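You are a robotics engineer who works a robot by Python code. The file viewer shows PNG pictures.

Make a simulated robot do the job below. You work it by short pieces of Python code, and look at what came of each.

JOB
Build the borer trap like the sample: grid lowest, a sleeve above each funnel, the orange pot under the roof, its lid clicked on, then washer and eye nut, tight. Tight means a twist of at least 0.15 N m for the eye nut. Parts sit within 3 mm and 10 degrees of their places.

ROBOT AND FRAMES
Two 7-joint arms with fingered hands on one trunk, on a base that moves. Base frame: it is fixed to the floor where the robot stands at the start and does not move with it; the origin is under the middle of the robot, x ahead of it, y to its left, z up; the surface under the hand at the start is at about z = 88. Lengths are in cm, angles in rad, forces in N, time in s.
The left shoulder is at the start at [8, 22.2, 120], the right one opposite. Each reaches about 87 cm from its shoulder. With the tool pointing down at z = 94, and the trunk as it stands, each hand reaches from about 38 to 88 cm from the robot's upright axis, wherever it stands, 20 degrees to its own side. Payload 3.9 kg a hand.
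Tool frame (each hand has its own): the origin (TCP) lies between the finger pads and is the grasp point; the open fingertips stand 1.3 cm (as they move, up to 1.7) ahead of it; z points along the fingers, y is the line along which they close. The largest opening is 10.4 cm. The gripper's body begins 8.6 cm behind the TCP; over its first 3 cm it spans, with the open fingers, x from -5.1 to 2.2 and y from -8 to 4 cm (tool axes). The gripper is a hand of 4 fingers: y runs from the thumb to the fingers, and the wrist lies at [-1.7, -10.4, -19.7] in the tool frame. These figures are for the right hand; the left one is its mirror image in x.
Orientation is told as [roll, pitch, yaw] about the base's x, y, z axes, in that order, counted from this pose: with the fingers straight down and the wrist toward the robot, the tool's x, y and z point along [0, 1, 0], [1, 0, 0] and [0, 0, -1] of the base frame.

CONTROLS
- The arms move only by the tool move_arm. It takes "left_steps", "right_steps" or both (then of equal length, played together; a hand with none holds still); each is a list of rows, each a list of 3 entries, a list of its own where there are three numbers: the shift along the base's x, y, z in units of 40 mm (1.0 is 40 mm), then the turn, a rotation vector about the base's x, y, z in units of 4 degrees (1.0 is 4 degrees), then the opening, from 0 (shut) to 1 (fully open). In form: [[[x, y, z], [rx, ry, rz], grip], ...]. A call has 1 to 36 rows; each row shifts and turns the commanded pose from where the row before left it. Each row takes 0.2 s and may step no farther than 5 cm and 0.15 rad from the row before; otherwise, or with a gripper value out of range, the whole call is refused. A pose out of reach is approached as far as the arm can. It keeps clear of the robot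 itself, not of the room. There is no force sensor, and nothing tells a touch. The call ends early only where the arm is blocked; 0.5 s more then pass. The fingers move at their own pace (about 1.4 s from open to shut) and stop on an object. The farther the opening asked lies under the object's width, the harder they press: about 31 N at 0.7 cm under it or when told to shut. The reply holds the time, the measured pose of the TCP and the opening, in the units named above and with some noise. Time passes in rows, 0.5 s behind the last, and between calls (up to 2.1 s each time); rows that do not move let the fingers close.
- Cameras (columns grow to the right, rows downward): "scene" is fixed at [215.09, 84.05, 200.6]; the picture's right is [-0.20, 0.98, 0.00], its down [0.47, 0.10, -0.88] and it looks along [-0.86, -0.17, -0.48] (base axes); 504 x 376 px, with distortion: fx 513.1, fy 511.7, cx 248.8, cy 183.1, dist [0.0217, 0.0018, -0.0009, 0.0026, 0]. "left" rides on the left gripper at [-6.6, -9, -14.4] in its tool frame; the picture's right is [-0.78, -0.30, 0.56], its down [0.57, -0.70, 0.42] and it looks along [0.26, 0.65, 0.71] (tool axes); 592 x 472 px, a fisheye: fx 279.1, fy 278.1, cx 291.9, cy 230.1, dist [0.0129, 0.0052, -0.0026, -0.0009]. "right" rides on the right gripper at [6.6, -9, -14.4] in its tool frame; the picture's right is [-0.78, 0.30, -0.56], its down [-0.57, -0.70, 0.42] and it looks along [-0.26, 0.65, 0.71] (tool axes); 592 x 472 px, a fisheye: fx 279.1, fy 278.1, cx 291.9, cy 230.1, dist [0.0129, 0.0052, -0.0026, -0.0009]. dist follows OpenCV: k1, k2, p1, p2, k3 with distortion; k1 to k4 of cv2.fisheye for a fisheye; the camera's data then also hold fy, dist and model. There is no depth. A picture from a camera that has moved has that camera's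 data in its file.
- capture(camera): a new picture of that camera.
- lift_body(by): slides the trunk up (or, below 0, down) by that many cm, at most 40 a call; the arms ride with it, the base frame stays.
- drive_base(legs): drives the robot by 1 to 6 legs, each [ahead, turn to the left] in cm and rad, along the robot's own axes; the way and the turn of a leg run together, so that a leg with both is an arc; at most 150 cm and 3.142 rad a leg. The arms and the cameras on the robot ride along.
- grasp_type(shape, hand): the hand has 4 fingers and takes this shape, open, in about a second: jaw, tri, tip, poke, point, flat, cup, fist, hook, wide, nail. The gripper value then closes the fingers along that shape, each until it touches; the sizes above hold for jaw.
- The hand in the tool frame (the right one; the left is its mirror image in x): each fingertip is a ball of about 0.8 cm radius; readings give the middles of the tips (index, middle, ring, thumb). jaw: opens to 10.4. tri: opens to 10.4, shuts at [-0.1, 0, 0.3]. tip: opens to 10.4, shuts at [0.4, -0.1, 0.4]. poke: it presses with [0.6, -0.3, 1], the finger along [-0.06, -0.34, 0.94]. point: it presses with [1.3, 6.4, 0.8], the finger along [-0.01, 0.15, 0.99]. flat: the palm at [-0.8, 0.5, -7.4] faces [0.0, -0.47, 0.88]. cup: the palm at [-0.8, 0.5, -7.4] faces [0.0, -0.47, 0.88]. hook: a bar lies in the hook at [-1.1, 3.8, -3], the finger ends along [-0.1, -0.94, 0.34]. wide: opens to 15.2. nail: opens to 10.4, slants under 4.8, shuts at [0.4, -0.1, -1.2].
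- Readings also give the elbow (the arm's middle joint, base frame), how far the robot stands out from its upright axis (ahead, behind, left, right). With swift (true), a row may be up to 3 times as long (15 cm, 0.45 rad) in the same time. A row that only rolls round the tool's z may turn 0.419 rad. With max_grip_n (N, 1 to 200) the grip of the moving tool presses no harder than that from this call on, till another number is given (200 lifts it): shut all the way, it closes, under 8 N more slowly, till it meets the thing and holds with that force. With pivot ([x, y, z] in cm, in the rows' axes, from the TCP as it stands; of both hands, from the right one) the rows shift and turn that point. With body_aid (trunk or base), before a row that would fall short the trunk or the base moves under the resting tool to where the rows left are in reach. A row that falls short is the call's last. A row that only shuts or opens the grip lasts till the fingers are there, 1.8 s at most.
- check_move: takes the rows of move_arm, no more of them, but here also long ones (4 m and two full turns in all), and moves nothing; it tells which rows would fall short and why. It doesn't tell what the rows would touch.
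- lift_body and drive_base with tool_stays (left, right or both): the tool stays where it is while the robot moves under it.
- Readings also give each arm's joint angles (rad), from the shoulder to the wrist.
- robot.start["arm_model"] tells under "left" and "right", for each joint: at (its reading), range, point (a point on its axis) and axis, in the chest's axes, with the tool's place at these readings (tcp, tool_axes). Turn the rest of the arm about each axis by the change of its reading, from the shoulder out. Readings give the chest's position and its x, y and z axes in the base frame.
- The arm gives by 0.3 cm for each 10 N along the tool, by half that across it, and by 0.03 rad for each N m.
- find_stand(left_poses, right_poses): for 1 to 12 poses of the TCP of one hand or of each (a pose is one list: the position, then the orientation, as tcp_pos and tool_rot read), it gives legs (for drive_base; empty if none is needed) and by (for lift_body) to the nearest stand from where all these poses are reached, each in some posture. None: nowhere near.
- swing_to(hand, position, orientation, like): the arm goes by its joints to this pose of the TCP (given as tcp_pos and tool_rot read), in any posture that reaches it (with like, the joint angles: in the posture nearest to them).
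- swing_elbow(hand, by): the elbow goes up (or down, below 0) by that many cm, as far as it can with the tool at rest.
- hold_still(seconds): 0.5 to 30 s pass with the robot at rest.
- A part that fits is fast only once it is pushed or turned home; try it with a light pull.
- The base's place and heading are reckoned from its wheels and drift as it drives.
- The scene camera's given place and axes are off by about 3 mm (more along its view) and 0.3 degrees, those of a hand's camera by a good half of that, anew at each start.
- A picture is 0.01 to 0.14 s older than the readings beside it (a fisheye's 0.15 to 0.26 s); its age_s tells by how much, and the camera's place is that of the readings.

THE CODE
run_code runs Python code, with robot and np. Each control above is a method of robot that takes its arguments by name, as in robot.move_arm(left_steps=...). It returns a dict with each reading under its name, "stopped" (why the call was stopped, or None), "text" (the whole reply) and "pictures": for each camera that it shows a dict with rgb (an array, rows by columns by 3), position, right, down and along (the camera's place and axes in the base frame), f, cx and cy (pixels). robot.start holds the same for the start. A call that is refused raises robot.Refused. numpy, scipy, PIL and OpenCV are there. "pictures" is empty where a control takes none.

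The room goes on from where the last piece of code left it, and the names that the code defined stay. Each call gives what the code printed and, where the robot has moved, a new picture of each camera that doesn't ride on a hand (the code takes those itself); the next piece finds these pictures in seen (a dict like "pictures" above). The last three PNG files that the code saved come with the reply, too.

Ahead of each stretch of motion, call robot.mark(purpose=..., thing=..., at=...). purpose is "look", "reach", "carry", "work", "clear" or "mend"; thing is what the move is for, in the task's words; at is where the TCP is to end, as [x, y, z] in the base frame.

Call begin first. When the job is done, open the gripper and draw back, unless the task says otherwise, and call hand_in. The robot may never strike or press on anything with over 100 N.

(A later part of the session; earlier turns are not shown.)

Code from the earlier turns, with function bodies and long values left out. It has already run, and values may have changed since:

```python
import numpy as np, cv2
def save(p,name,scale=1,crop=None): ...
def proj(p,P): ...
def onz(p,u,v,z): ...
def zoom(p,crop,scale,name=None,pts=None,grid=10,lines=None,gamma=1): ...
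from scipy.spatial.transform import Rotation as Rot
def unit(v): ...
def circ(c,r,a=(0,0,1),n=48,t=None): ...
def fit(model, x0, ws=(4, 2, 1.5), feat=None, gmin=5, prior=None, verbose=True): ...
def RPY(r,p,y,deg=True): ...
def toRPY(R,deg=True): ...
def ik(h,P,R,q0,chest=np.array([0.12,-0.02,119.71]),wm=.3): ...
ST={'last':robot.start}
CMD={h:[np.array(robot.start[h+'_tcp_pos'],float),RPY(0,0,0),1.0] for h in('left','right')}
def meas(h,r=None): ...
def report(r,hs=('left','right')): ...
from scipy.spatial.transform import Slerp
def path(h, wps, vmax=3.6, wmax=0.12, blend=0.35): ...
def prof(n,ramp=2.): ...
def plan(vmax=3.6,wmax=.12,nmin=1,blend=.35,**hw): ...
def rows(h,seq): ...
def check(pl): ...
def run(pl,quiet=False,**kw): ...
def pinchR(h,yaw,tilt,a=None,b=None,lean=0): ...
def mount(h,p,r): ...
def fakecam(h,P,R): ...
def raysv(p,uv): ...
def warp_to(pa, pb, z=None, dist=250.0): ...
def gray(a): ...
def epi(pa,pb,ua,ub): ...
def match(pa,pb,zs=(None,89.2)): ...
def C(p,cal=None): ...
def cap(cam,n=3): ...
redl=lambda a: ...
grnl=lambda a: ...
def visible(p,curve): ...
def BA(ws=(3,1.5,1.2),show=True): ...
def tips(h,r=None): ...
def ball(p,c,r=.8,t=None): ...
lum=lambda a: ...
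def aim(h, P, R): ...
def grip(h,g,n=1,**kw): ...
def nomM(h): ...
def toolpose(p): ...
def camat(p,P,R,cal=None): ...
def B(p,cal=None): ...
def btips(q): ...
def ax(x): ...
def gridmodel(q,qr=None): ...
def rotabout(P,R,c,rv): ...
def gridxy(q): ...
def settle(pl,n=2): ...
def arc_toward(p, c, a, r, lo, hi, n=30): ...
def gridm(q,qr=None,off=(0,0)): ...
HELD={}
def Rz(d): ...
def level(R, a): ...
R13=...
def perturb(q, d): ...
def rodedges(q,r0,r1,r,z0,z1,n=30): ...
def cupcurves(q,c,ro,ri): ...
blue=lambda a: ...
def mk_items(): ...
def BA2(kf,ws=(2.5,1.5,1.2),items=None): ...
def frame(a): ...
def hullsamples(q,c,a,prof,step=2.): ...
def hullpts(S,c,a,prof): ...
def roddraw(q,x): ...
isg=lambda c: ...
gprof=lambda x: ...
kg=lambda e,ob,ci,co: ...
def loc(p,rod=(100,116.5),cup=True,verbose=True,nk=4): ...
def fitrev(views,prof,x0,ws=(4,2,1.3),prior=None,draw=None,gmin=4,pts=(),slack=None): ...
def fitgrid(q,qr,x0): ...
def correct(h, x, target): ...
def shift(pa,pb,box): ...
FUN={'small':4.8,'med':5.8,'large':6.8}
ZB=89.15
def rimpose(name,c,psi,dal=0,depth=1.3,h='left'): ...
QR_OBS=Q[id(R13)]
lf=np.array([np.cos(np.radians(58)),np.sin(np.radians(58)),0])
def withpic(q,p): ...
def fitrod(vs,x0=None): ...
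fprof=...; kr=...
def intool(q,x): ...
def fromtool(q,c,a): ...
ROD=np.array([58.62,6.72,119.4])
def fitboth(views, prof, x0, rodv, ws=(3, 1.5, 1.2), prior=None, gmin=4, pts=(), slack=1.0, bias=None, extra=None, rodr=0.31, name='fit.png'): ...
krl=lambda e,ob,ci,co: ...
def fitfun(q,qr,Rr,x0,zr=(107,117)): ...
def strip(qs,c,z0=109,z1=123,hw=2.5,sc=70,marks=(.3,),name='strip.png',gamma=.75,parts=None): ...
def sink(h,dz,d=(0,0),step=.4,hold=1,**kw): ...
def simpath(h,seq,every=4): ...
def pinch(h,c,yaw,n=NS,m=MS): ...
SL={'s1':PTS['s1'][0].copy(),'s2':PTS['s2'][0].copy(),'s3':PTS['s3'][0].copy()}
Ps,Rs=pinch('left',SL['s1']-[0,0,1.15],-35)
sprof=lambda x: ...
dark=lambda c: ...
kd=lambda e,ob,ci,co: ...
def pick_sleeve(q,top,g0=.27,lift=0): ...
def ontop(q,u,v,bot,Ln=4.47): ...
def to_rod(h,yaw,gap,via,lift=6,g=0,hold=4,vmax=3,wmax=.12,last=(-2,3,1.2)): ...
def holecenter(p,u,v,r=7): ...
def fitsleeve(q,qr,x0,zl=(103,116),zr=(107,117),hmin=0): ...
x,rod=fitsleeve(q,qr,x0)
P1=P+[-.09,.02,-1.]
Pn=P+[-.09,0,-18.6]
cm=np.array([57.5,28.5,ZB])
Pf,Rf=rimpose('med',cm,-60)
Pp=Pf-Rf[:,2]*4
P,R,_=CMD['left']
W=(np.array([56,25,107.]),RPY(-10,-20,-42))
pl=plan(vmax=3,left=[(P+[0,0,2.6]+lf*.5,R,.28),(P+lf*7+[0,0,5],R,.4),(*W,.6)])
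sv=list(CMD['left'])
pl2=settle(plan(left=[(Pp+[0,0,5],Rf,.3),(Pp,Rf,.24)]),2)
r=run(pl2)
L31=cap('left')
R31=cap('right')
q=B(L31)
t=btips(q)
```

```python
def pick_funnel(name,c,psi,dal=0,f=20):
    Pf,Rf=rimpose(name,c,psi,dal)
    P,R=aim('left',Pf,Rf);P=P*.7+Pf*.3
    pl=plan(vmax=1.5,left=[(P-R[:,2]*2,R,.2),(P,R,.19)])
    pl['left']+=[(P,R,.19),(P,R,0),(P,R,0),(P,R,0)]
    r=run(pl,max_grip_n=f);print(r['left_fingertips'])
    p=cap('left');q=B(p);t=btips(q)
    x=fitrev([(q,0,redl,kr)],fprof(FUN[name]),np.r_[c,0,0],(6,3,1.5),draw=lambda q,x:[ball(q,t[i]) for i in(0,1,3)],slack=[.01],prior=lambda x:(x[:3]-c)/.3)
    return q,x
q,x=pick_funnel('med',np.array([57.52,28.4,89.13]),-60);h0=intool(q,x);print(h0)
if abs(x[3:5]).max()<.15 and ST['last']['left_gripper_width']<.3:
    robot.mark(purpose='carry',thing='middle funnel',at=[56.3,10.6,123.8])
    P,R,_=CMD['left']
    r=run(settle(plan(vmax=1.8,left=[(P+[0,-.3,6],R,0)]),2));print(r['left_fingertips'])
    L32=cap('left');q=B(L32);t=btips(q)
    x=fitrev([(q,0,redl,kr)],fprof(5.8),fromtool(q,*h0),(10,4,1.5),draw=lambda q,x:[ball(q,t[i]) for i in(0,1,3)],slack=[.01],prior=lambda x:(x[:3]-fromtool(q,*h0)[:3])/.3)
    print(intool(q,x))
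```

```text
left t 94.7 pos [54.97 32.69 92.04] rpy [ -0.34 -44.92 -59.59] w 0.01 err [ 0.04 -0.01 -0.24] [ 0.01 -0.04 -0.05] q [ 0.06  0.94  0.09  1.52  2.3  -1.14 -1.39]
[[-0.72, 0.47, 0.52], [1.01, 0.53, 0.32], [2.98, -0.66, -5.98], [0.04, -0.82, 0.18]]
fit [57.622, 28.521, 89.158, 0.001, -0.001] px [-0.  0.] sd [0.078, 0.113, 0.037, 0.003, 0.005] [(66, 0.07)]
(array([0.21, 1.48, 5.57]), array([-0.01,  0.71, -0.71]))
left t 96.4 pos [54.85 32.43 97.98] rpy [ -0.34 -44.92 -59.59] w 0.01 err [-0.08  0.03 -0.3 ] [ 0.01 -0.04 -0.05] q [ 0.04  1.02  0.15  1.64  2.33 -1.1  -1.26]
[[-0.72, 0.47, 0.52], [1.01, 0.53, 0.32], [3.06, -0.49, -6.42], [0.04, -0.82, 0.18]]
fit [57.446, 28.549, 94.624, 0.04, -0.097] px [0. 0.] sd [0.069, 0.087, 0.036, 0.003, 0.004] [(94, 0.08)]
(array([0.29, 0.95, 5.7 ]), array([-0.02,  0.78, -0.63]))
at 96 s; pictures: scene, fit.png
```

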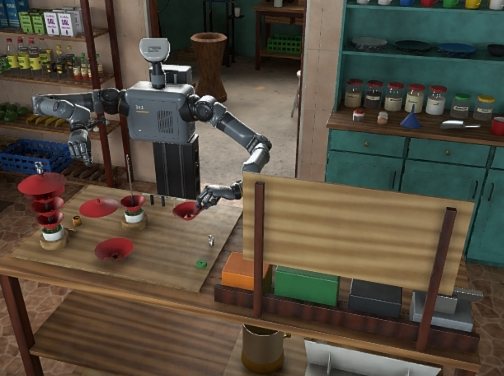

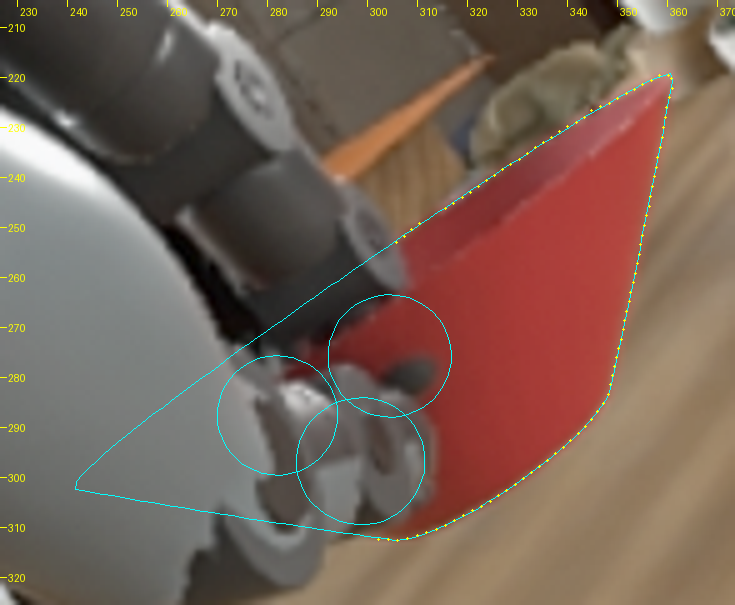

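```python
HELD['left']=intool(q,x);c,a=HELD['left']
R=level(Rz(-3)@meas('left')[1],a);P=ROD+[0,0,2.0]-R@c;print(P,toRPY(R))
pl=settle(plan(vmax=3,blend=.5,left=[([53,29,120],R,0),(P+[-1.5,4.5,1.5],R,0),(P,R,0)]),4)
simpath('left',pl['left']+[(P-[0,0,k],R,0) for k in range(1,21)],5)
r=check(pl)
```

```text
[ 56.14  11.04 124.27] [ -1.68 -50.86 -61.59]
0 [ 0.03  1.04  0.16  1.66  2.34 -1.1  -1.25] 0.0 0.52 elb [ 11.  47. 106.] wr [ 46.  52. 105.]
5 [ 0.06  1.13  0.35  1.82  2.4  -1.08 -0.96] 0.0 0.47 elb [ 11.  49. 108.] wr [ 45.  50. 118.]
10 [ 0.25  1.25  0.27  1.98  2.37 -0.88 -0.69] 0.0 0.49 elb [ 14.  50. 113.] wr [ 45.  42. 127.]
15 [ 0.58  1.26 -0.12  2.09  2.13 -0.6  -0.45] 0.0 0.42 elb [ 20.  48. 115.] wr [ 48.  31. 129.]
20 [ 0.56  1.26 -0.13  2.1   2.14 -0.59 -0.47] 0.0 0.42 elb [ 20.  48. 115.] wr [ 48.  31. 128.]
25 [ 0.46  1.22 -0.14  2.11  2.15 -0.56 -0.59] 0.0 0.4 elb [ 19.  48. 113.] wr [ 48.  31. 123.]
30 [ 0.37  1.16 -0.16  2.11  2.15 -0.55 -0.72] 0.0 0.41 elb [ 18.  48. 110.] wr [ 48.  31. 118.]
35 [ 0.3   1.08 -0.19  2.08  2.15 -0.56 -0.85] 0.0 0.44 elb [ 17.  47. 108.] wr [ 48.  31. 113.]
39 [ 0.25  1.02 -0.21  2.04  2.15 -0.58 -0.96] 0.0 0.48 elb [ 16.  46. 105.] wr [ 48.  31. 109.]
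rows 20 every row is in reach
left fingertips at the last pose, as now bent (base frame): [[55.8, 10.2, 124.2], [57.3, 11.1, 124.2], [56.4, 17.2, 127.6], [55.9, 11.4, 123.3]]
at 96 s; pictures: scene
```

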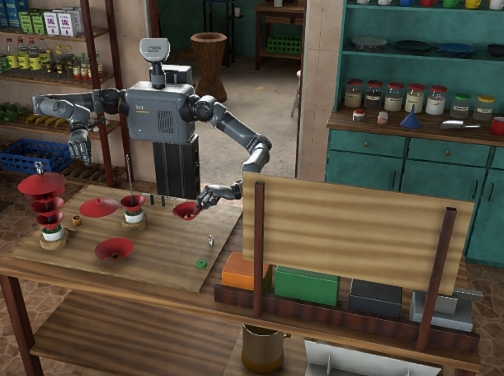

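```python
r=run(pl);print(r['left_fingertips'])
L33=cap('left',4);R33=cap('right',4);q=B(L33);qr=withpic(QR_OBS,R33)
print([shift(R13,R33,bx).round(2).tolist() for bx in((70,352,150,375),(300,50,430,150),(240,385,280,425))])
x=fitrev([(q,0,redl,kr),(qr,0,redl,kr)],fprof(5.8),fromtool(q,c,a),(10,4,1.5),slack=[1.5,.2])
x,rod=fitfun(q,qr,5.8,x);strip([q,qr],rod,hw=3,marks=(.3,2.2));print(intool(q,x))
```

```text
left t 100.5 pos [ 56.26  10.98 124.04] rpy [ -1.38 -50.88 -61.82] w 0.01 err [ 0.12 -0.06 -0.23] [ 0.08 -0.18  0.01] q [ 0.6   1.3  -0.17  2.08  2.2  -0.56 -0.5 ]
[[-0.71, 0.31, 0.44], [1.08, 0.48, 0.43], [2.99, -0.41, -6.45], [0.04, -0.82, 0.18]]
[[0.13, 0.06], [0.05, 0.07], [0.08, 0.05]]
fit [58.51, 6.67, 121.136, 0.008, -0.027] px [ 0.15  1.12 -0.   -0.02] sd [0.036, 0.04, 0.02, 0.002, 0.002] [(22, 0.22), (144, 0.15)]
part [58.532, 6.695, 121.023, 0.016, -0.02, 2.197, 5.824, 3.592] px [-0.13 -0.15  0.36 -1.18] bias [ 0.14 -0.05] rod [58.677, 6.696, 0.002, 0.002, -0.033, -0.059] [(89, 0.15), (141, 0.12), (29, 0.23), (28, 0.26), (25, 0.08), (23, 0.27)]
OFFSET [-0.15 -0.    1.62] sd [0.02 0.03] tilt deg [ 0.89 -1.14]
(array([0.13, 0.76, 5.69]), array([-0.01,  0.79, -0.61]))
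at 101 s; pictures: scene, fit.png, strip.png
```

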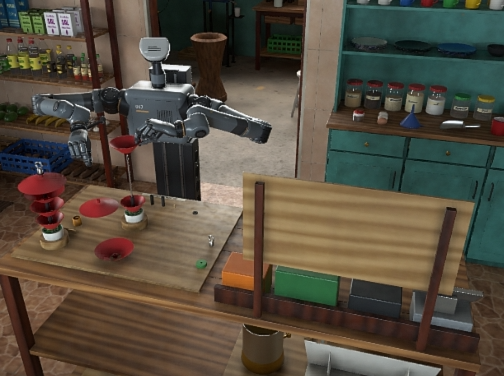

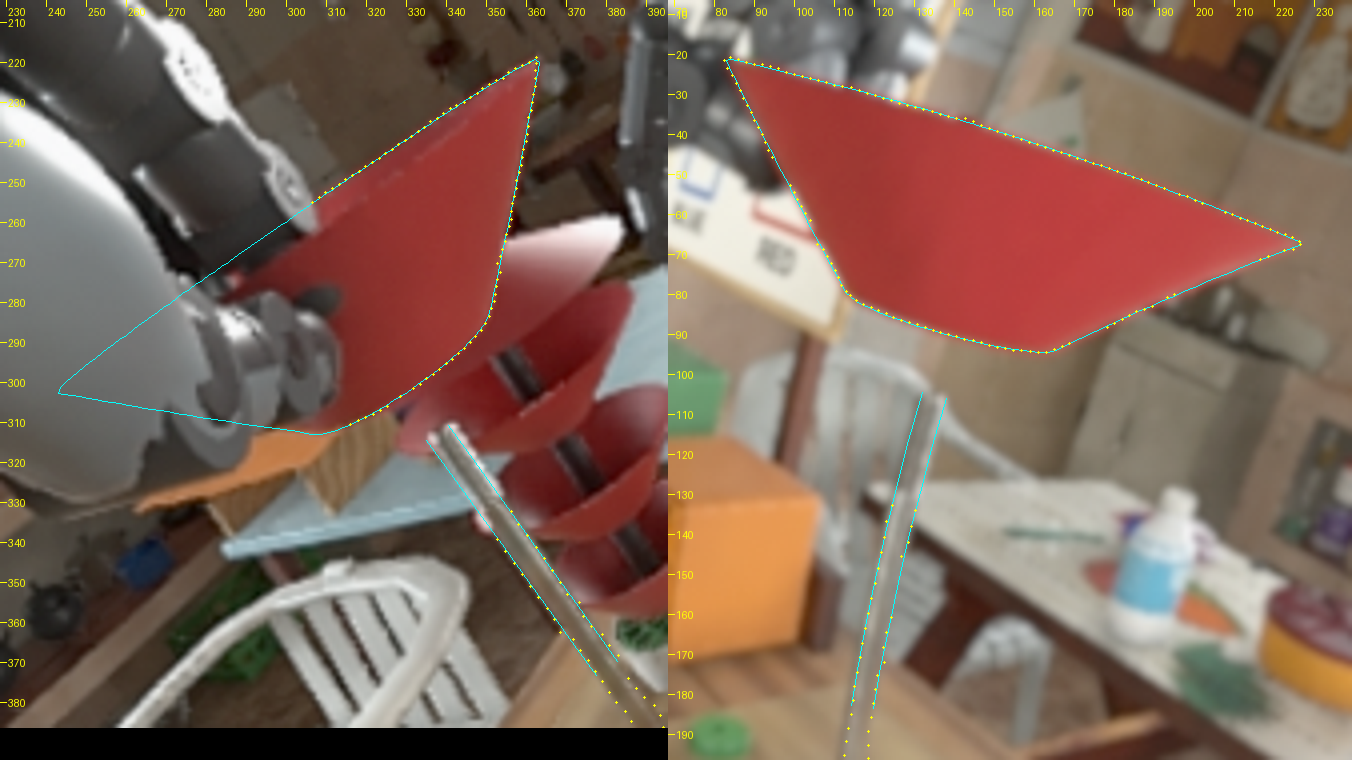

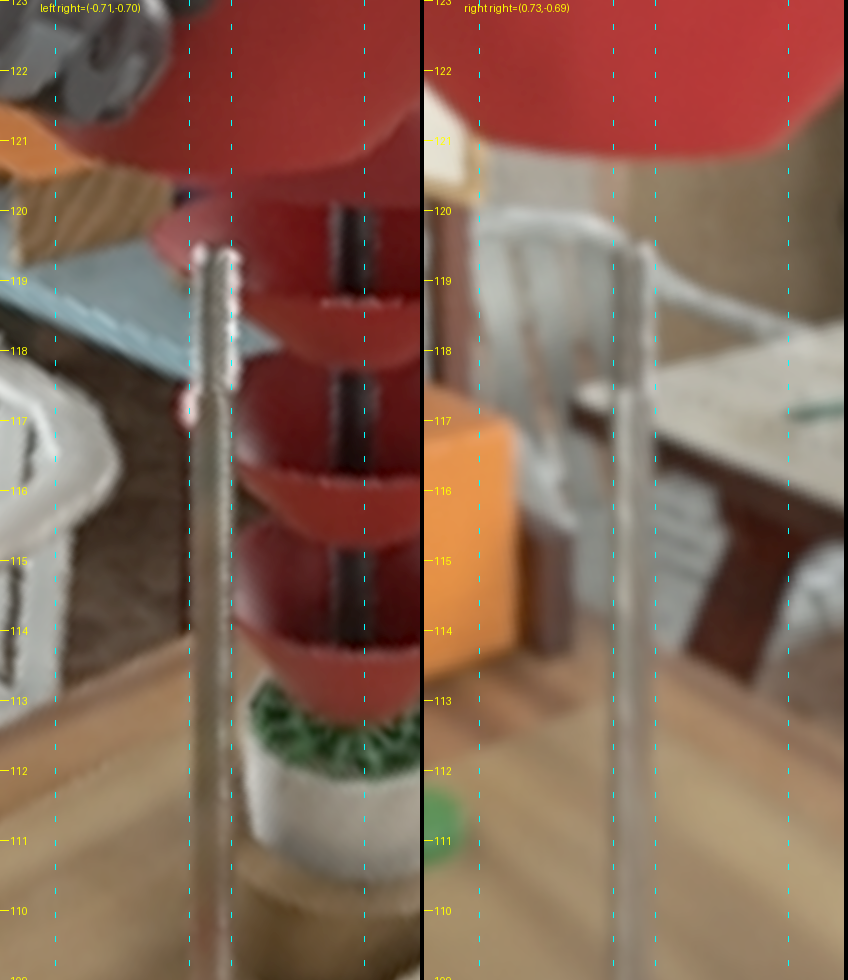

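```python
rod=rod+[-.06,-.015,0];ROD[:2]=rod[:2]
P,R=correct('left',x,rod+[0,0,.5])
r=run(settle(plan(vmax=.5,left=[(P,R,0)]),2))
L34=cap('left',4);R34=cap('right',4);q=B(L34);qr=withpic(QR_OBS,R34)
x,rod=fitfun(q,qr,5.8,np.r_[rod+[0,0,.55],0,0])
strip([q,qr],rod,hw=3,marks=(.3,2.2))
```

```text
left t 102.0 pos [ 56.15  10.98 122.7 ] rpy [ -1.38 -52.37 -61.82] w 0.01 err [-0.03 -0.1  -0.32] [-0.1   0.01  0.01] q [ 0.54  1.27 -0.14  2.1   2.2  -0.55 -0.55]
part [58.424, 6.62, 119.842, 0.002, 0.003, 2.195, 5.818, 3.59] px [ 0.55  0.21 -0.12 -1.02] bias [ 0.19 -0.46] rod [58.616, 6.654, 0.005, -0.002, -0.037, 0.01] [(91, 0.2), (128, 0.13), (28, 0.31), (26, 0.22), (21, 0.14), (24, 0.22)]
OFFSET [-0.19 -0.03  0.44] sd [0.03 0.03] tilt deg [0.14 0.18]
at 102 s; pictures: scene, fit.png, strip.png
```

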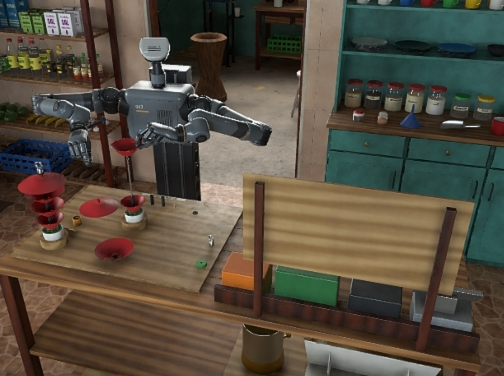

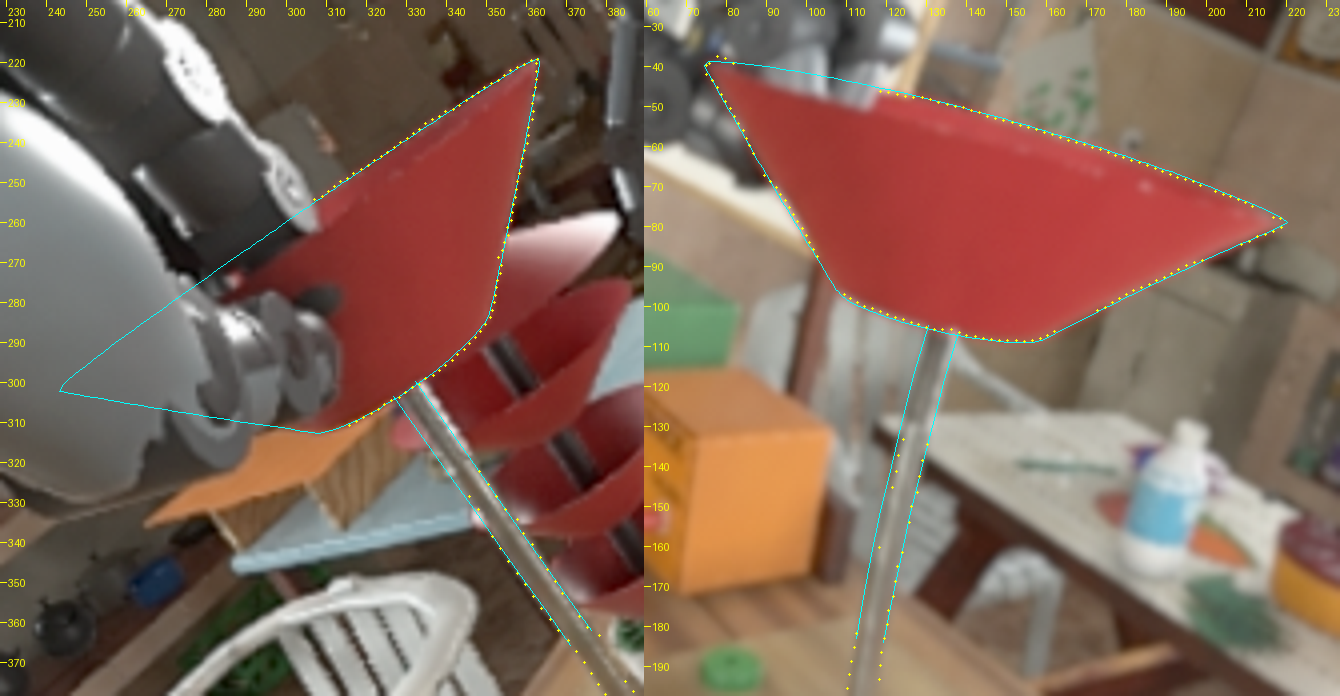

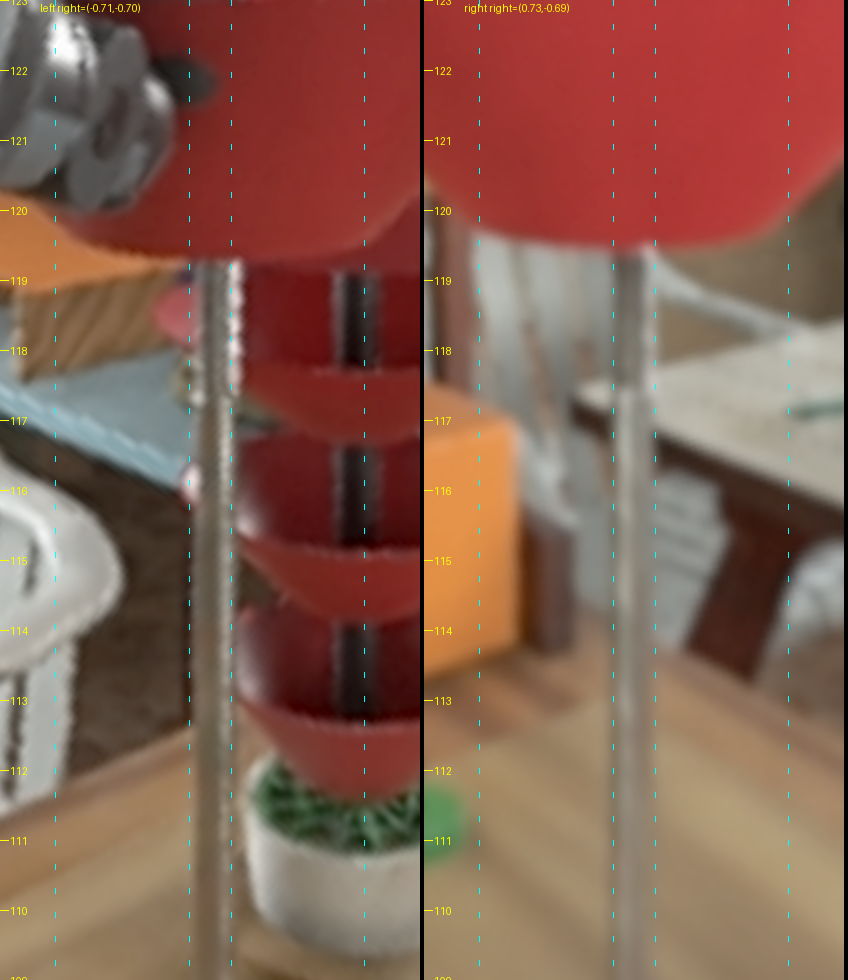

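```python
P,R,_=CMD['left'];r=run({'left':[(P+[.15,0,0],R,0)]*3})
L35=cap('left',4);R35=cap('right',4);q=B(L35);qr=withpic(QR_OBS,R35)
x,rod=fitfun(q,qr,5.8,np.r_[rod+[0,0,.45],0,0])
strip([q,qr],rod,hw=3,marks=(.3,2.2))
```

```text
left t 102.7 pos [ 56.25  11.13 122.76] rpy [ -1.38 -52.37 -61.82] w 0.01 err [-0.08  0.05 -0.26] [-0.1   0.01  0.01] q [ 0.55  1.27 -0.14  2.09  2.2  -0.55 -0.55]
part [58.532, 6.62, 119.833, 0.006, 0.004, 2.19, 5.816, 3.593] px [ 0.02 -0.39 -0.16 -0.64] bias [ 0.17 -0.45] rod [58.569, 6.632, 0.004, -0.001, -0.042, 0.012] [(90, 0.13), (128, 0.17), (29, 0.35), (26, 0.15), (20, 0.08), (25, 0.27)]
OFFSET [-0.04 -0.01  0.43] sd [0.03 0.03] tilt deg [0.32 0.24]
at 103 s; pictures: scene, fit.png, strip.png
```

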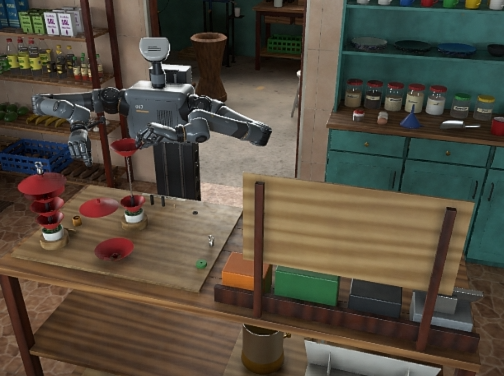

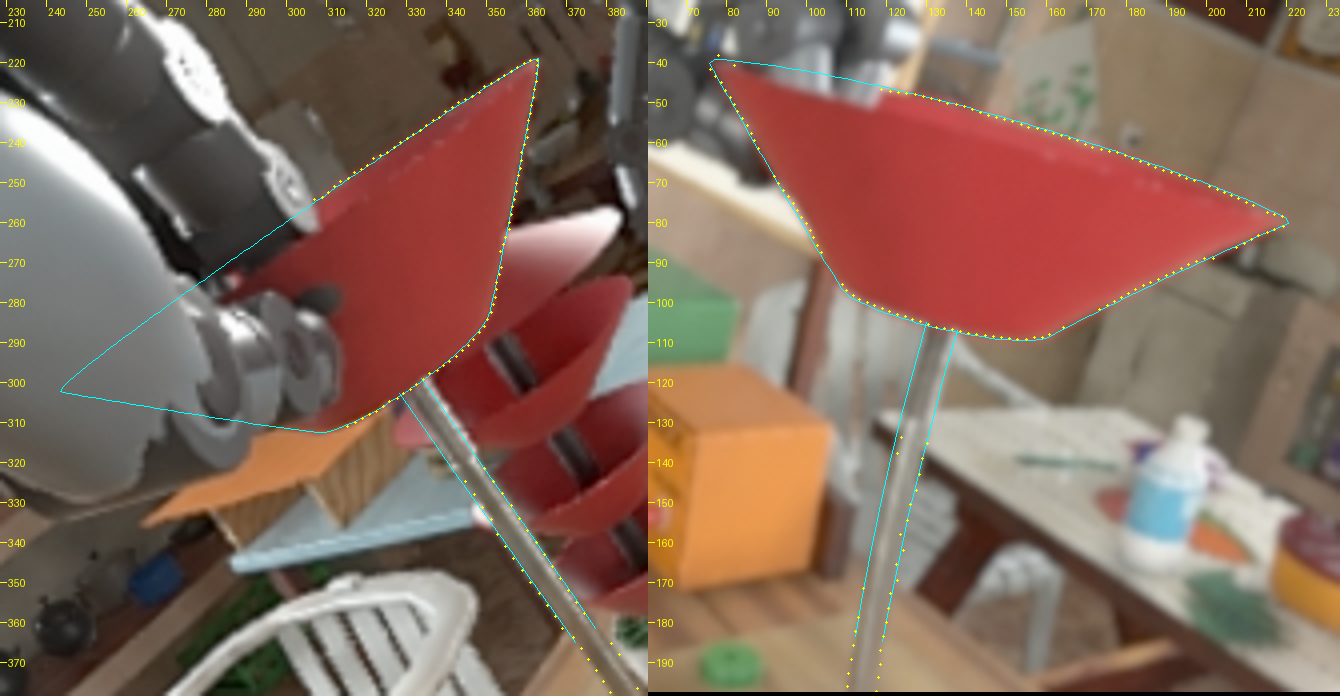

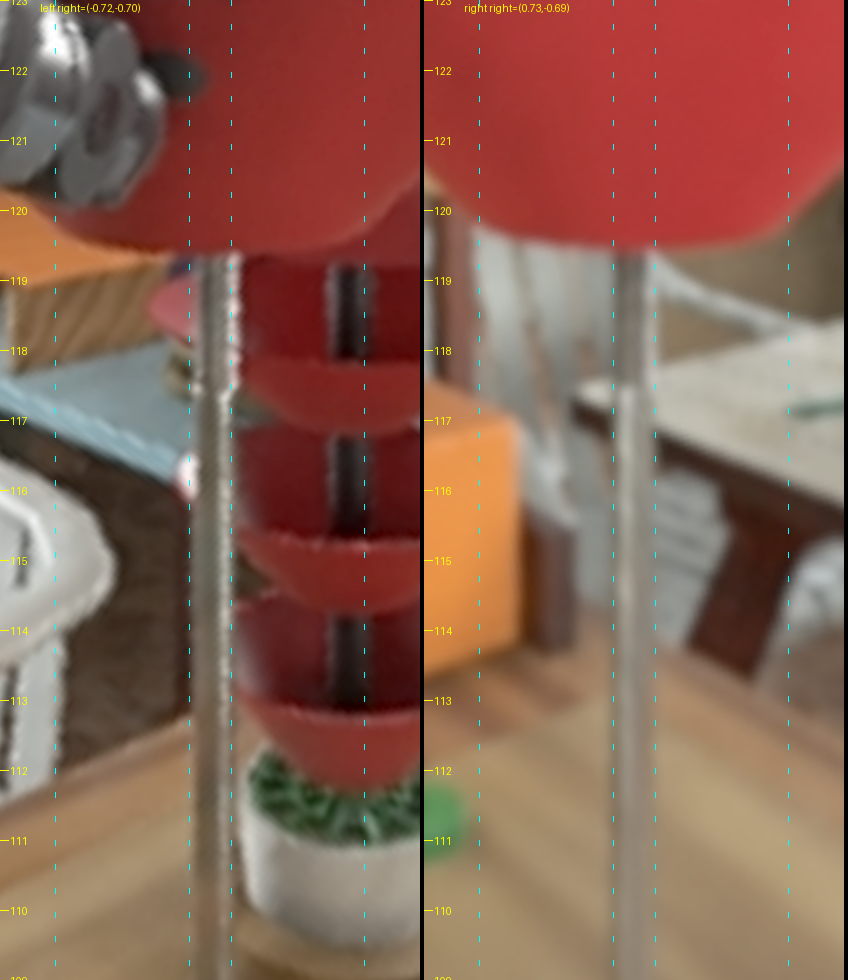

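```python
r=sink('left',2.6,(.02,-.01))
L36=cap('left',4);R36=cap('right',4);q=B(L36);qr=withpic(QR_OBS,R36)
x,rod=fitfun(q,qr,5.8,np.r_[rod+[0,0,-2.15],0,0],zr=(105,115))
```

```text
left t 104.7 pos [ 56.26  11.07 120.16] rpy [ -1.49 -52.37 -61.82] w 0.01 err [-0.09 -0.   -0.26] [-0.13  0.07 -0.08] q [ 0.49  1.25 -0.14  2.1   2.21 -0.54 -0.62]
part [58.55, 6.778, 117.268, 0.012, 0.01, 2.189, 5.803, 3.589] px [ 0.29 -0.61  0.06 -0.69] bias [ 0.07 -0.38] rod [58.647, 6.74, 0.0, 0.002, -0.045, -0.062] [(87, 0.17), (125, 0.14), (30, 0.34), (27, 0.21), (25, 0.14), (22, 0.25)]
OFFSET [-0.1   0.04 -2.13] sd [0.03 0.03] tilt deg [0.66 0.56]
at 105 s; pictures: scene, fit.png
```

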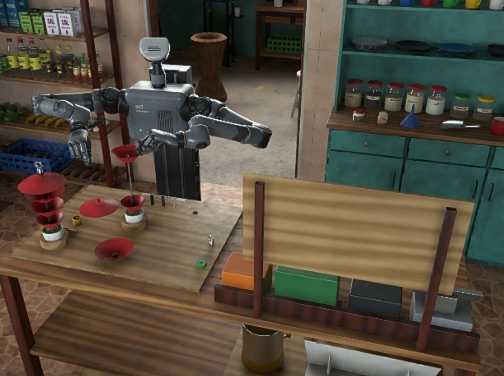

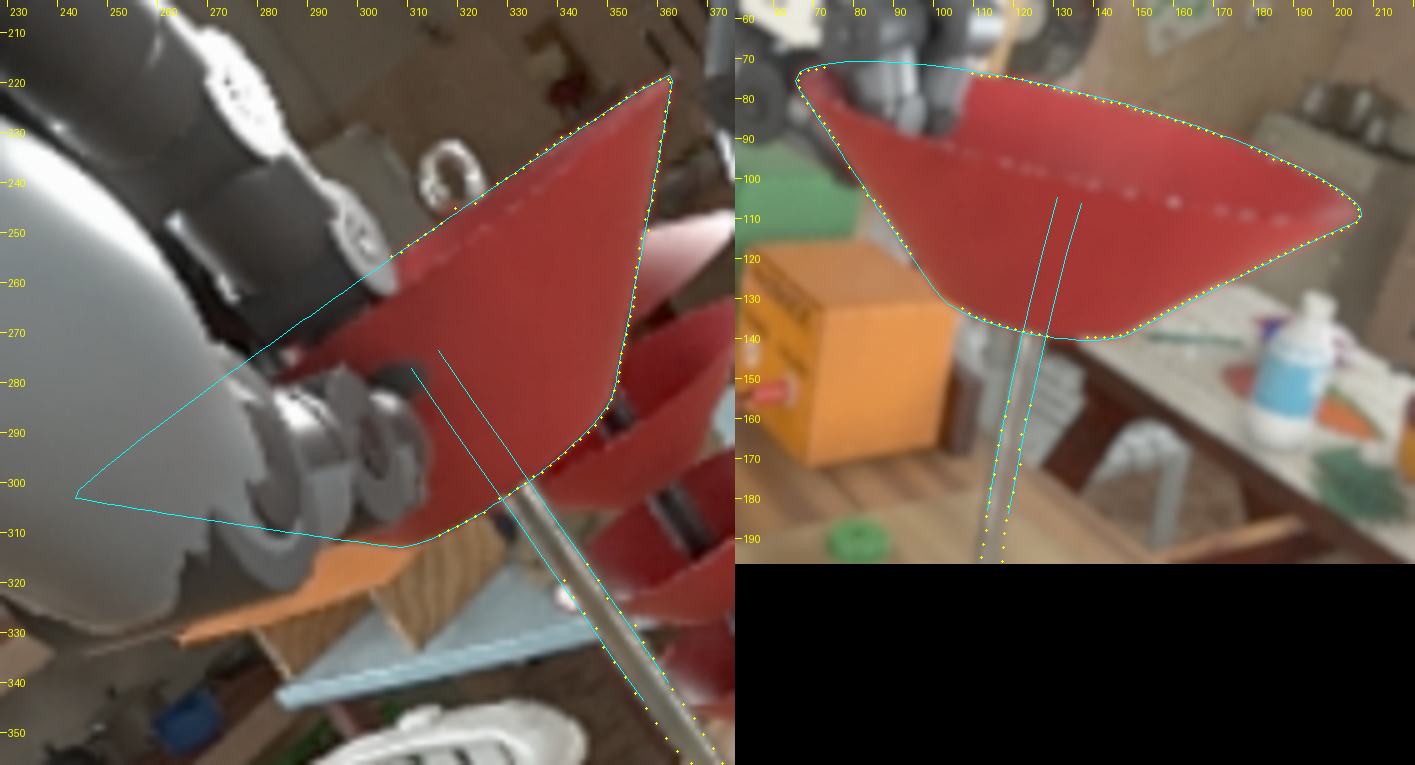

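```python
P,R,_=CMD['left'];Pn=P+[.06,-.05,-15.1]
robot.mark(purpose='carry',thing='middle funnel',at=list(Pn))
pl=settle(plan(vmax=1.3,left=[(P+[.06,-.03,-1],R,0),(Pn,R,0)]),1);r=check(pl)
if 'every row' in r['text']:
    r=run(pl)
    L37=cap('left',3);R37=cap('right',3);q=B(L37);qr=withpic(QR_OBS,R37)
    x=fitrev([(q,0,None,krl),(qr,0,redl,kr)],fprof(5.8),np.r_[rod[:2],102.1,0,0],(5,3,1.5),draw=True,slack=[1.5,.3]);print(x[:3]-rod)
    save(L37,'l.png',2)
```

```text
rows 15 every row is in reach
left fingertips at the last pose, as now bent (base frame): [[56.0, 10.3, 105.2], [57.6, 11.1, 105.3], [56.7, 17.2, 108.6], [56.2, 11.4, 104.3]]
left t 107.7 pos [ 56.37  10.9  105.16] rpy [ -1.38 -52.37 -61.82] w 0.01 err [-0.04 -0.12 -0.16] [-0.1   0.01  0.01] q [ 0.26  1.01 -0.21  2.03  2.18 -0.58 -0.97]
fit [58.778, 6.804, 102.32, 0.008, 0.004] px [ 2.41 -1.27 -0.   -0.13] sd [0.035, 0.044, 0.039, 0.002, 0.002] [(86, 0.21), (71, 0.11)]
[  0.13   0.06 -17.08]
at 108 s; pictures: scene, fit.png, l.png
```

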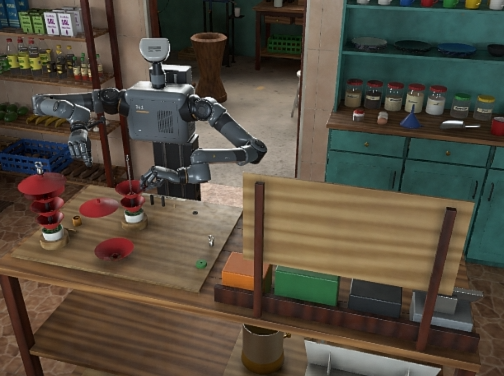

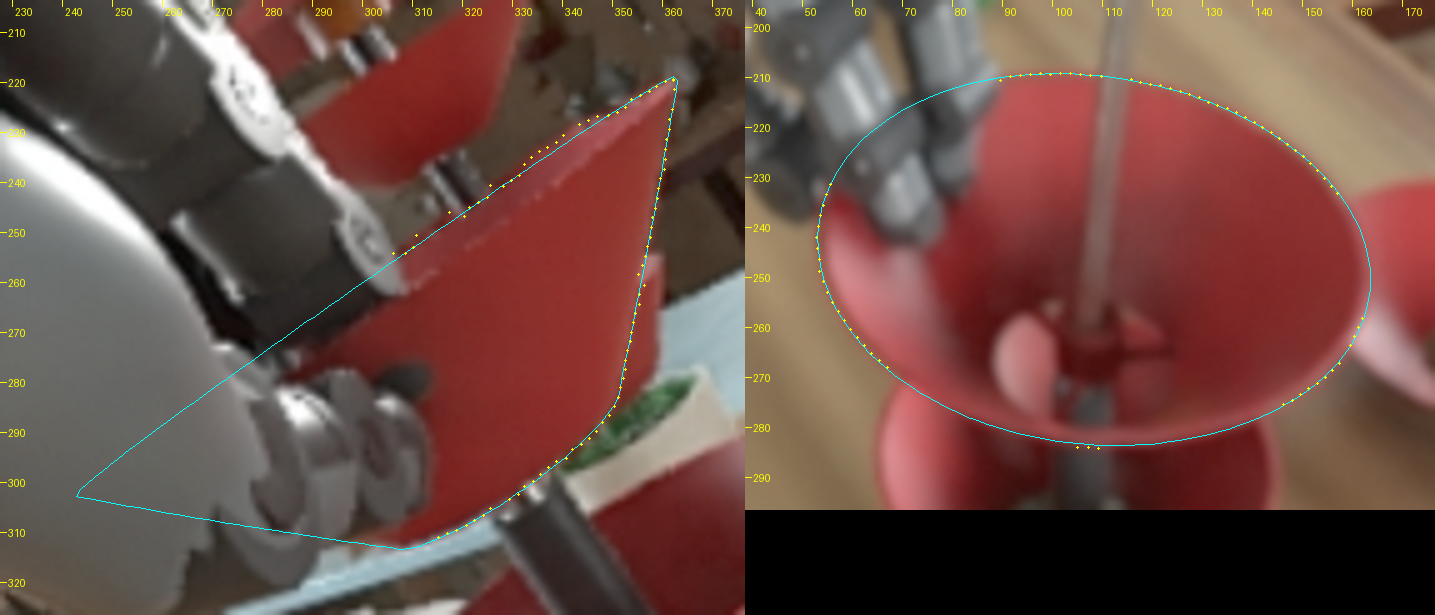

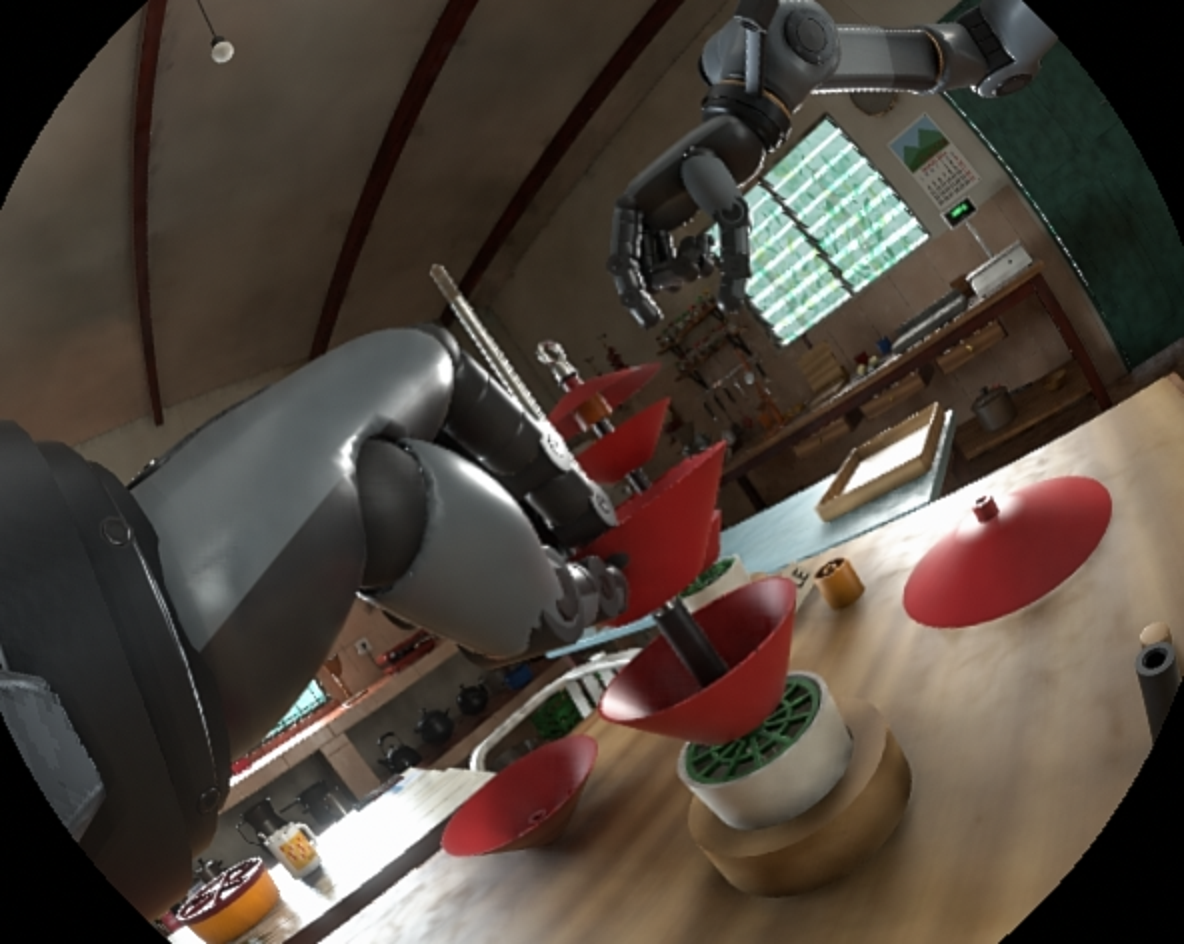

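```python
MS=np.array([-.53,.02,.44]);NS=unit([-.39,-.08,-.92])
def funnel_to_sleeve(key,dz,thing,nth,Wp=(47,16,107.)):
    global Ps,Rs
    Ps,Rs=pinch('left',np.r_[SL[key][:2],92.38],-35,NS,MS)
    P,R,_=CMD['left'];P=P-[0,0,dz]
    W=(np.array(Wp),Slerp([0,1],Rot.from_matrix([R,Rs]))(.7).as_matrix())
    sv=list(CMD['left']);CMD['left'][0]=P;CMD['left'][2]=.2
    pl=plan(vmax=3,left=[(P-R[:,2]*4.5,R,.2),(*W,.6)]);CMD['left']=sv
    pl['left']=[(P,R,0),(P,R,0),(P,R,.2)]+pl['left']
    simpath('left',pl['left']+[(Ps+[0,0,3],Rs,0),(Ps,Rs,0)],4)
    if 'every row' not in check(pl)['text']:return
    robot.mark(purpose='clear',thing=thing,at=list(W[0]));r=run(pl)
    robot.mark(purpose='reach',thing=nth,at=list(Ps))
    r=robot.grasp_type(shape='tip',hand='left');ST['last']=r;CMD['left'][2]=1.
    pl=settle(plan(vmax=2,wmax=.08,left=[(Ps+[0,0,3.1],Rs,.3)]),3)
    if 'every row' not in check(pl)['text']:return
    return run(pl)
def sleeve_top(q,key):
    u,v=proj(q,np.r_[SL[key][:2],93.55]);u,v=holecenter(q,u,v);c0=onz(q,u,v,93.5)
    x1=fit(lambda x:[(q,arc_toward(q,np.r_[x[:2],93.55],(0,0,1),.69,75,285))],c0[:2],(1.5,1.2));t=btips(q)
    zoom(q,(250,220,370,360),6,'a.png',gamma=.7,lines=[ball(q,t[0]),ball(q,t[3]),circ(np.r_[x1,93.55],.69)]);print(c0,x1,q['P']+q['R']@MS);return x1
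r=funnel_to_sleeve('s2',.3,'middle funnel','second sleeve')
L38=cap('left');R38=cap('right');q=B(L38);x1=sleeve_top(q,'s2')
strip([withpic(QR_OBS,R38)],rod,z0=93,z1=112,marks=(.3,.69),hw=7,sc=45)
```

```text
0 [ 0.26  1.01 -0.2   2.03  2.18 -0.59 -0.98] 0.0 0.48 elb [ 16.  46. 105.] wr [ 48.  31. 109.]
4 [ 0.21  1.05 -0.12  2.06  2.23 -0.62 -0.98] 0.0 0.46 elb [ 15.  47. 106.] wr [ 47.  33. 110.]
8 [ 0.22  1.64 -0.21  2.28  2.36 -0.31 -0.54] 0.0 0.23 elb [ 12.  51. 122.] wr [ 42.  33. 116.]
12 [-0.13  2.14  0.17  2.38  2.42 -0.24 -0.03] 0.0 0.14 elb [ 11.  46. 135.] wr [ 39.  31. 121.]
15 [-0.76  2.57  0.49  2.28  2.81  0.   -0.15] 1.86 0.0 elb [ 21.  39. 138.] wr [ 38.  27. 110.]
rows 14 every row is in reach
left fingertips at the last pose, as now bent (base frame): [[46.9, 15.1, 106.8], [47.9, 16.5, 106.2], [48.1, 21.3, 111.4], [46.3, 16.3, 106.4]]
left t 112.0 pos [ 46.92  16.   106.76] rpy [-21.89 -13.52 -29.11] w 5.9 err [-0.08  0.   -0.24] [-0.12  0.05  0.1 ] q [ 0.36  1.93 -0.33  2.47  1.91 -0.36  0.36]
rows 12 every row is in reach
left fingertips at the last pose, as now bent (base frame): [[48.2, 10.2, 95.2], [44.1, 16.0, 99.3], [44.6, 18.0, 99.3], [37.6, 15.4, 95.9]]
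left t 116.2 pos [43.15 13.28 95.44] rpy [-23.03   4.58 -20.91] w 3.11 err [-0.16 -0.04 -0.24] [-0.05  0.03 -0.35] q [ 0.3   1.48 -0.56  2.5   1.16 -0.81  0.92]
   n 30 med res 0.09
[43.02 12.66 93.5 ] [43.02 12.71] [42.89 12.74 95.26]
at 116 s; pictures: scene, a.png, strip.png
```

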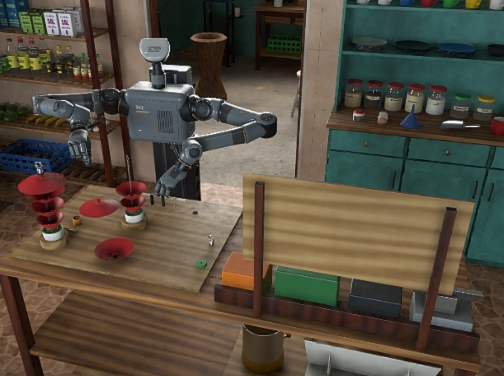

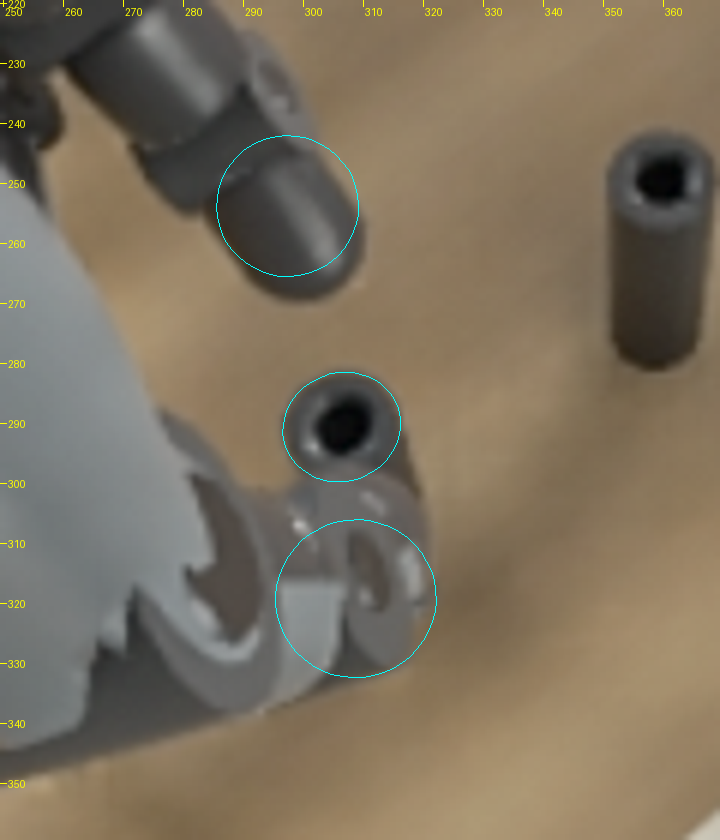

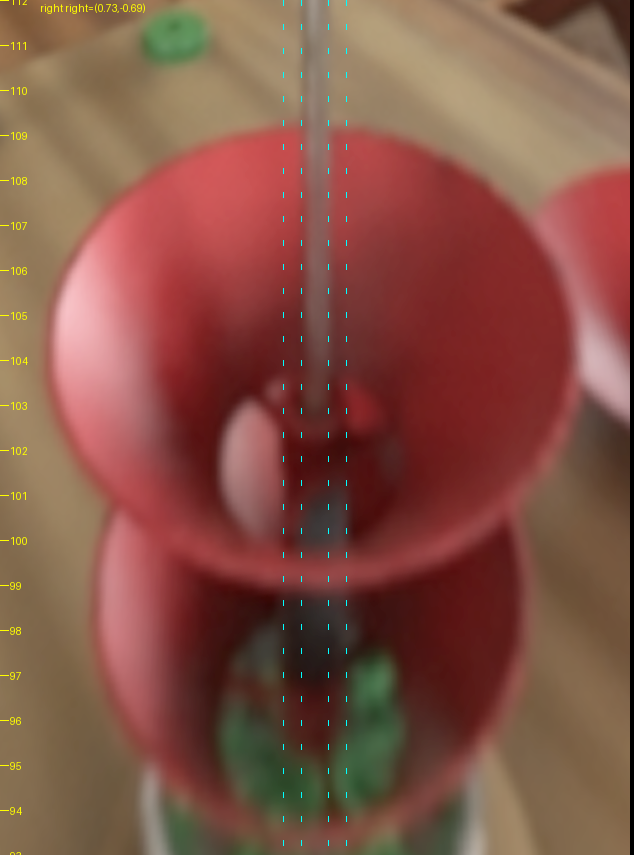

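```python
r=pick_sleeve(q,x1);print(r['left_fingertips'])
L39=cap('left');q=B(L39);t=btips(q)
bot=np.r_[x1,89.08];u,v=holecenter(q,301,275);u,v=holecenter(q,u,v);top=ontop(q,u-.8,v,bot);a=unit(top-bot);print(u,v,top,np.degrees(a[:2]))
HELD['left']=(q['R'].T@(bot-q['P']),q['R'].T@a);print(HELD['left'])
zoom(q,(270,240,350,340),8,'a.png',gamma=.6,lines=[circ(top,.69,a),circ(bot,.69,a)])
```

```text
shift [ 0.13 -0.02 -2.88]
left t 119.2 pos [43.29 13.33 92.7 ] rpy [-23.15   4.47 -20.57] w 0.94 err [-0.15  0.04 -0.1 ] [-0.2  -0.04  0.  ] q [ 0.27  1.42 -0.62  2.46  1.05 -0.79  0.92]
[[-0.81, 1.0, 0.41], [1.07, -0.27, -5.32], [2.97, -0.68, -6.24], [0.13, -1.32, 0.2]]
302.5000058347959 277.3044258094029 [42.83 12.79 93.55] [-2.48  0.98]
(array([0.78, 0.34, 3.51]), array([-0.39, -0.12, -0.91]))
at 119 s; pictures: scene, a.png
```

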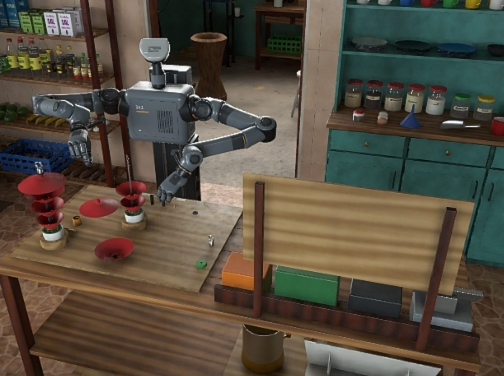

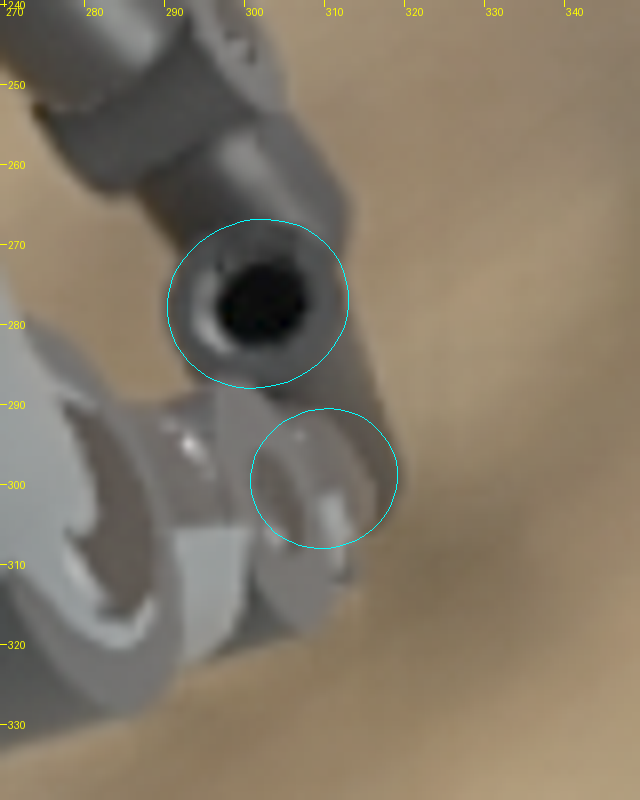

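```python
def to_rod(h,yaw,gap,via,pre=(.5,1.5,2.9),g=0,hold=4,vmax=3,wmax=.12,last=(-2,3,1.2),mid=None):
    c,a=HELD[h];P0,R0_,_=CMD[h];R=level(Rz(yaw)@meas(h)[1],a);P=ROD+[0,0,gap]-R@c;print(P,toRPY(R))
    Rm=Slerp([0,1],Rot.from_matrix([R0_,R]))(.7).as_matrix()
    seq=[(P0+[0,0,z],R0_,g) for z in pre];sv=list(CMD[h]);CMD[h]=list(seq[-1])
    pl=settle(plan(vmax=vmax,wmax=wmax,blend=.5,**{h:(mid or [])+[(np.r_[via,P[2]-2],Rm,g),(P+last,R,g),(P,R,g)]}),hold);CMD[h]=sv
    pl[h]=seq+pl[h];r=check(pl)
    if 'every row' not in r['text']:return None
    return run(pl)
ROD[:2]=[58.64,6.68]
robot.mark(purpose='carry',thing='second sleeve',at=[59,7.2,124.3])
r=to_rod('left',0,1.4,[51,17],mid=[(np.array([47,17,104.]),CMD['left'][1],0)])
if r:
    print(r['left_fingertips'])
    L40=cap('left',4);R40=cap('right',4);q=B(L40);qr=withpic(QR_OBS,R40)
    x0=fromtool(q,*HELD['left']);x0[:3]+=[.06,-.05,.15]
    x,rod=fitsleeve(q,qr,x0,zl=(106,116),zr=(110,117));strip([q,qr],rod,z0=112,z1=126,marks=(.3,.69))
```

```text
[ 58.96   7.26 124.35] [-23.08   7.18 -20.56]
rows 23 every row is in reach
left fingertips at the last pose, as now bent (base frame): [[59.5, 6.1, 123.9], [60.2, 10.1, 128.6], [60.6, 12.2, 128.7], [57.7, 7.8, 124.1]]
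left t 123.9 pos [ 59.03   7.36 124.08] rpy [-23.09   7.16 -20.51] w 1.01 err [ 0.07  0.1  -0.27] [-0.02 -0.01  0.05] q [ 1.36  0.99 -0.63  1.71  1.62 -1.5   0.82]
[[-0.81, 1.0, 0.41], [1.09, -0.27, -5.65], [2.98, -0.38, -6.44], [-0.01, -1.32, 0.25]]
hole 302.9 277.0
part [58.589, 6.916, 120.736, 0.007, -0.038] px [ 0.3   0.76  0.95 -0.1 ] bias [-0.01 -0.05] rod [58.566, 6.673, 0.0, 0.001, 0.006, -0.051] [(6, 0.14), (28, 0.17), (30, 0.06), (30, 0.1), (29, 0.09), (28, 0.2)]
OFFSET [0.02 0.24 1.34] sd [0.03 0.03] tilt deg [ 0.41 -2.2 ]
at 124 s; pictures: scene, fit.png, strip.png
```

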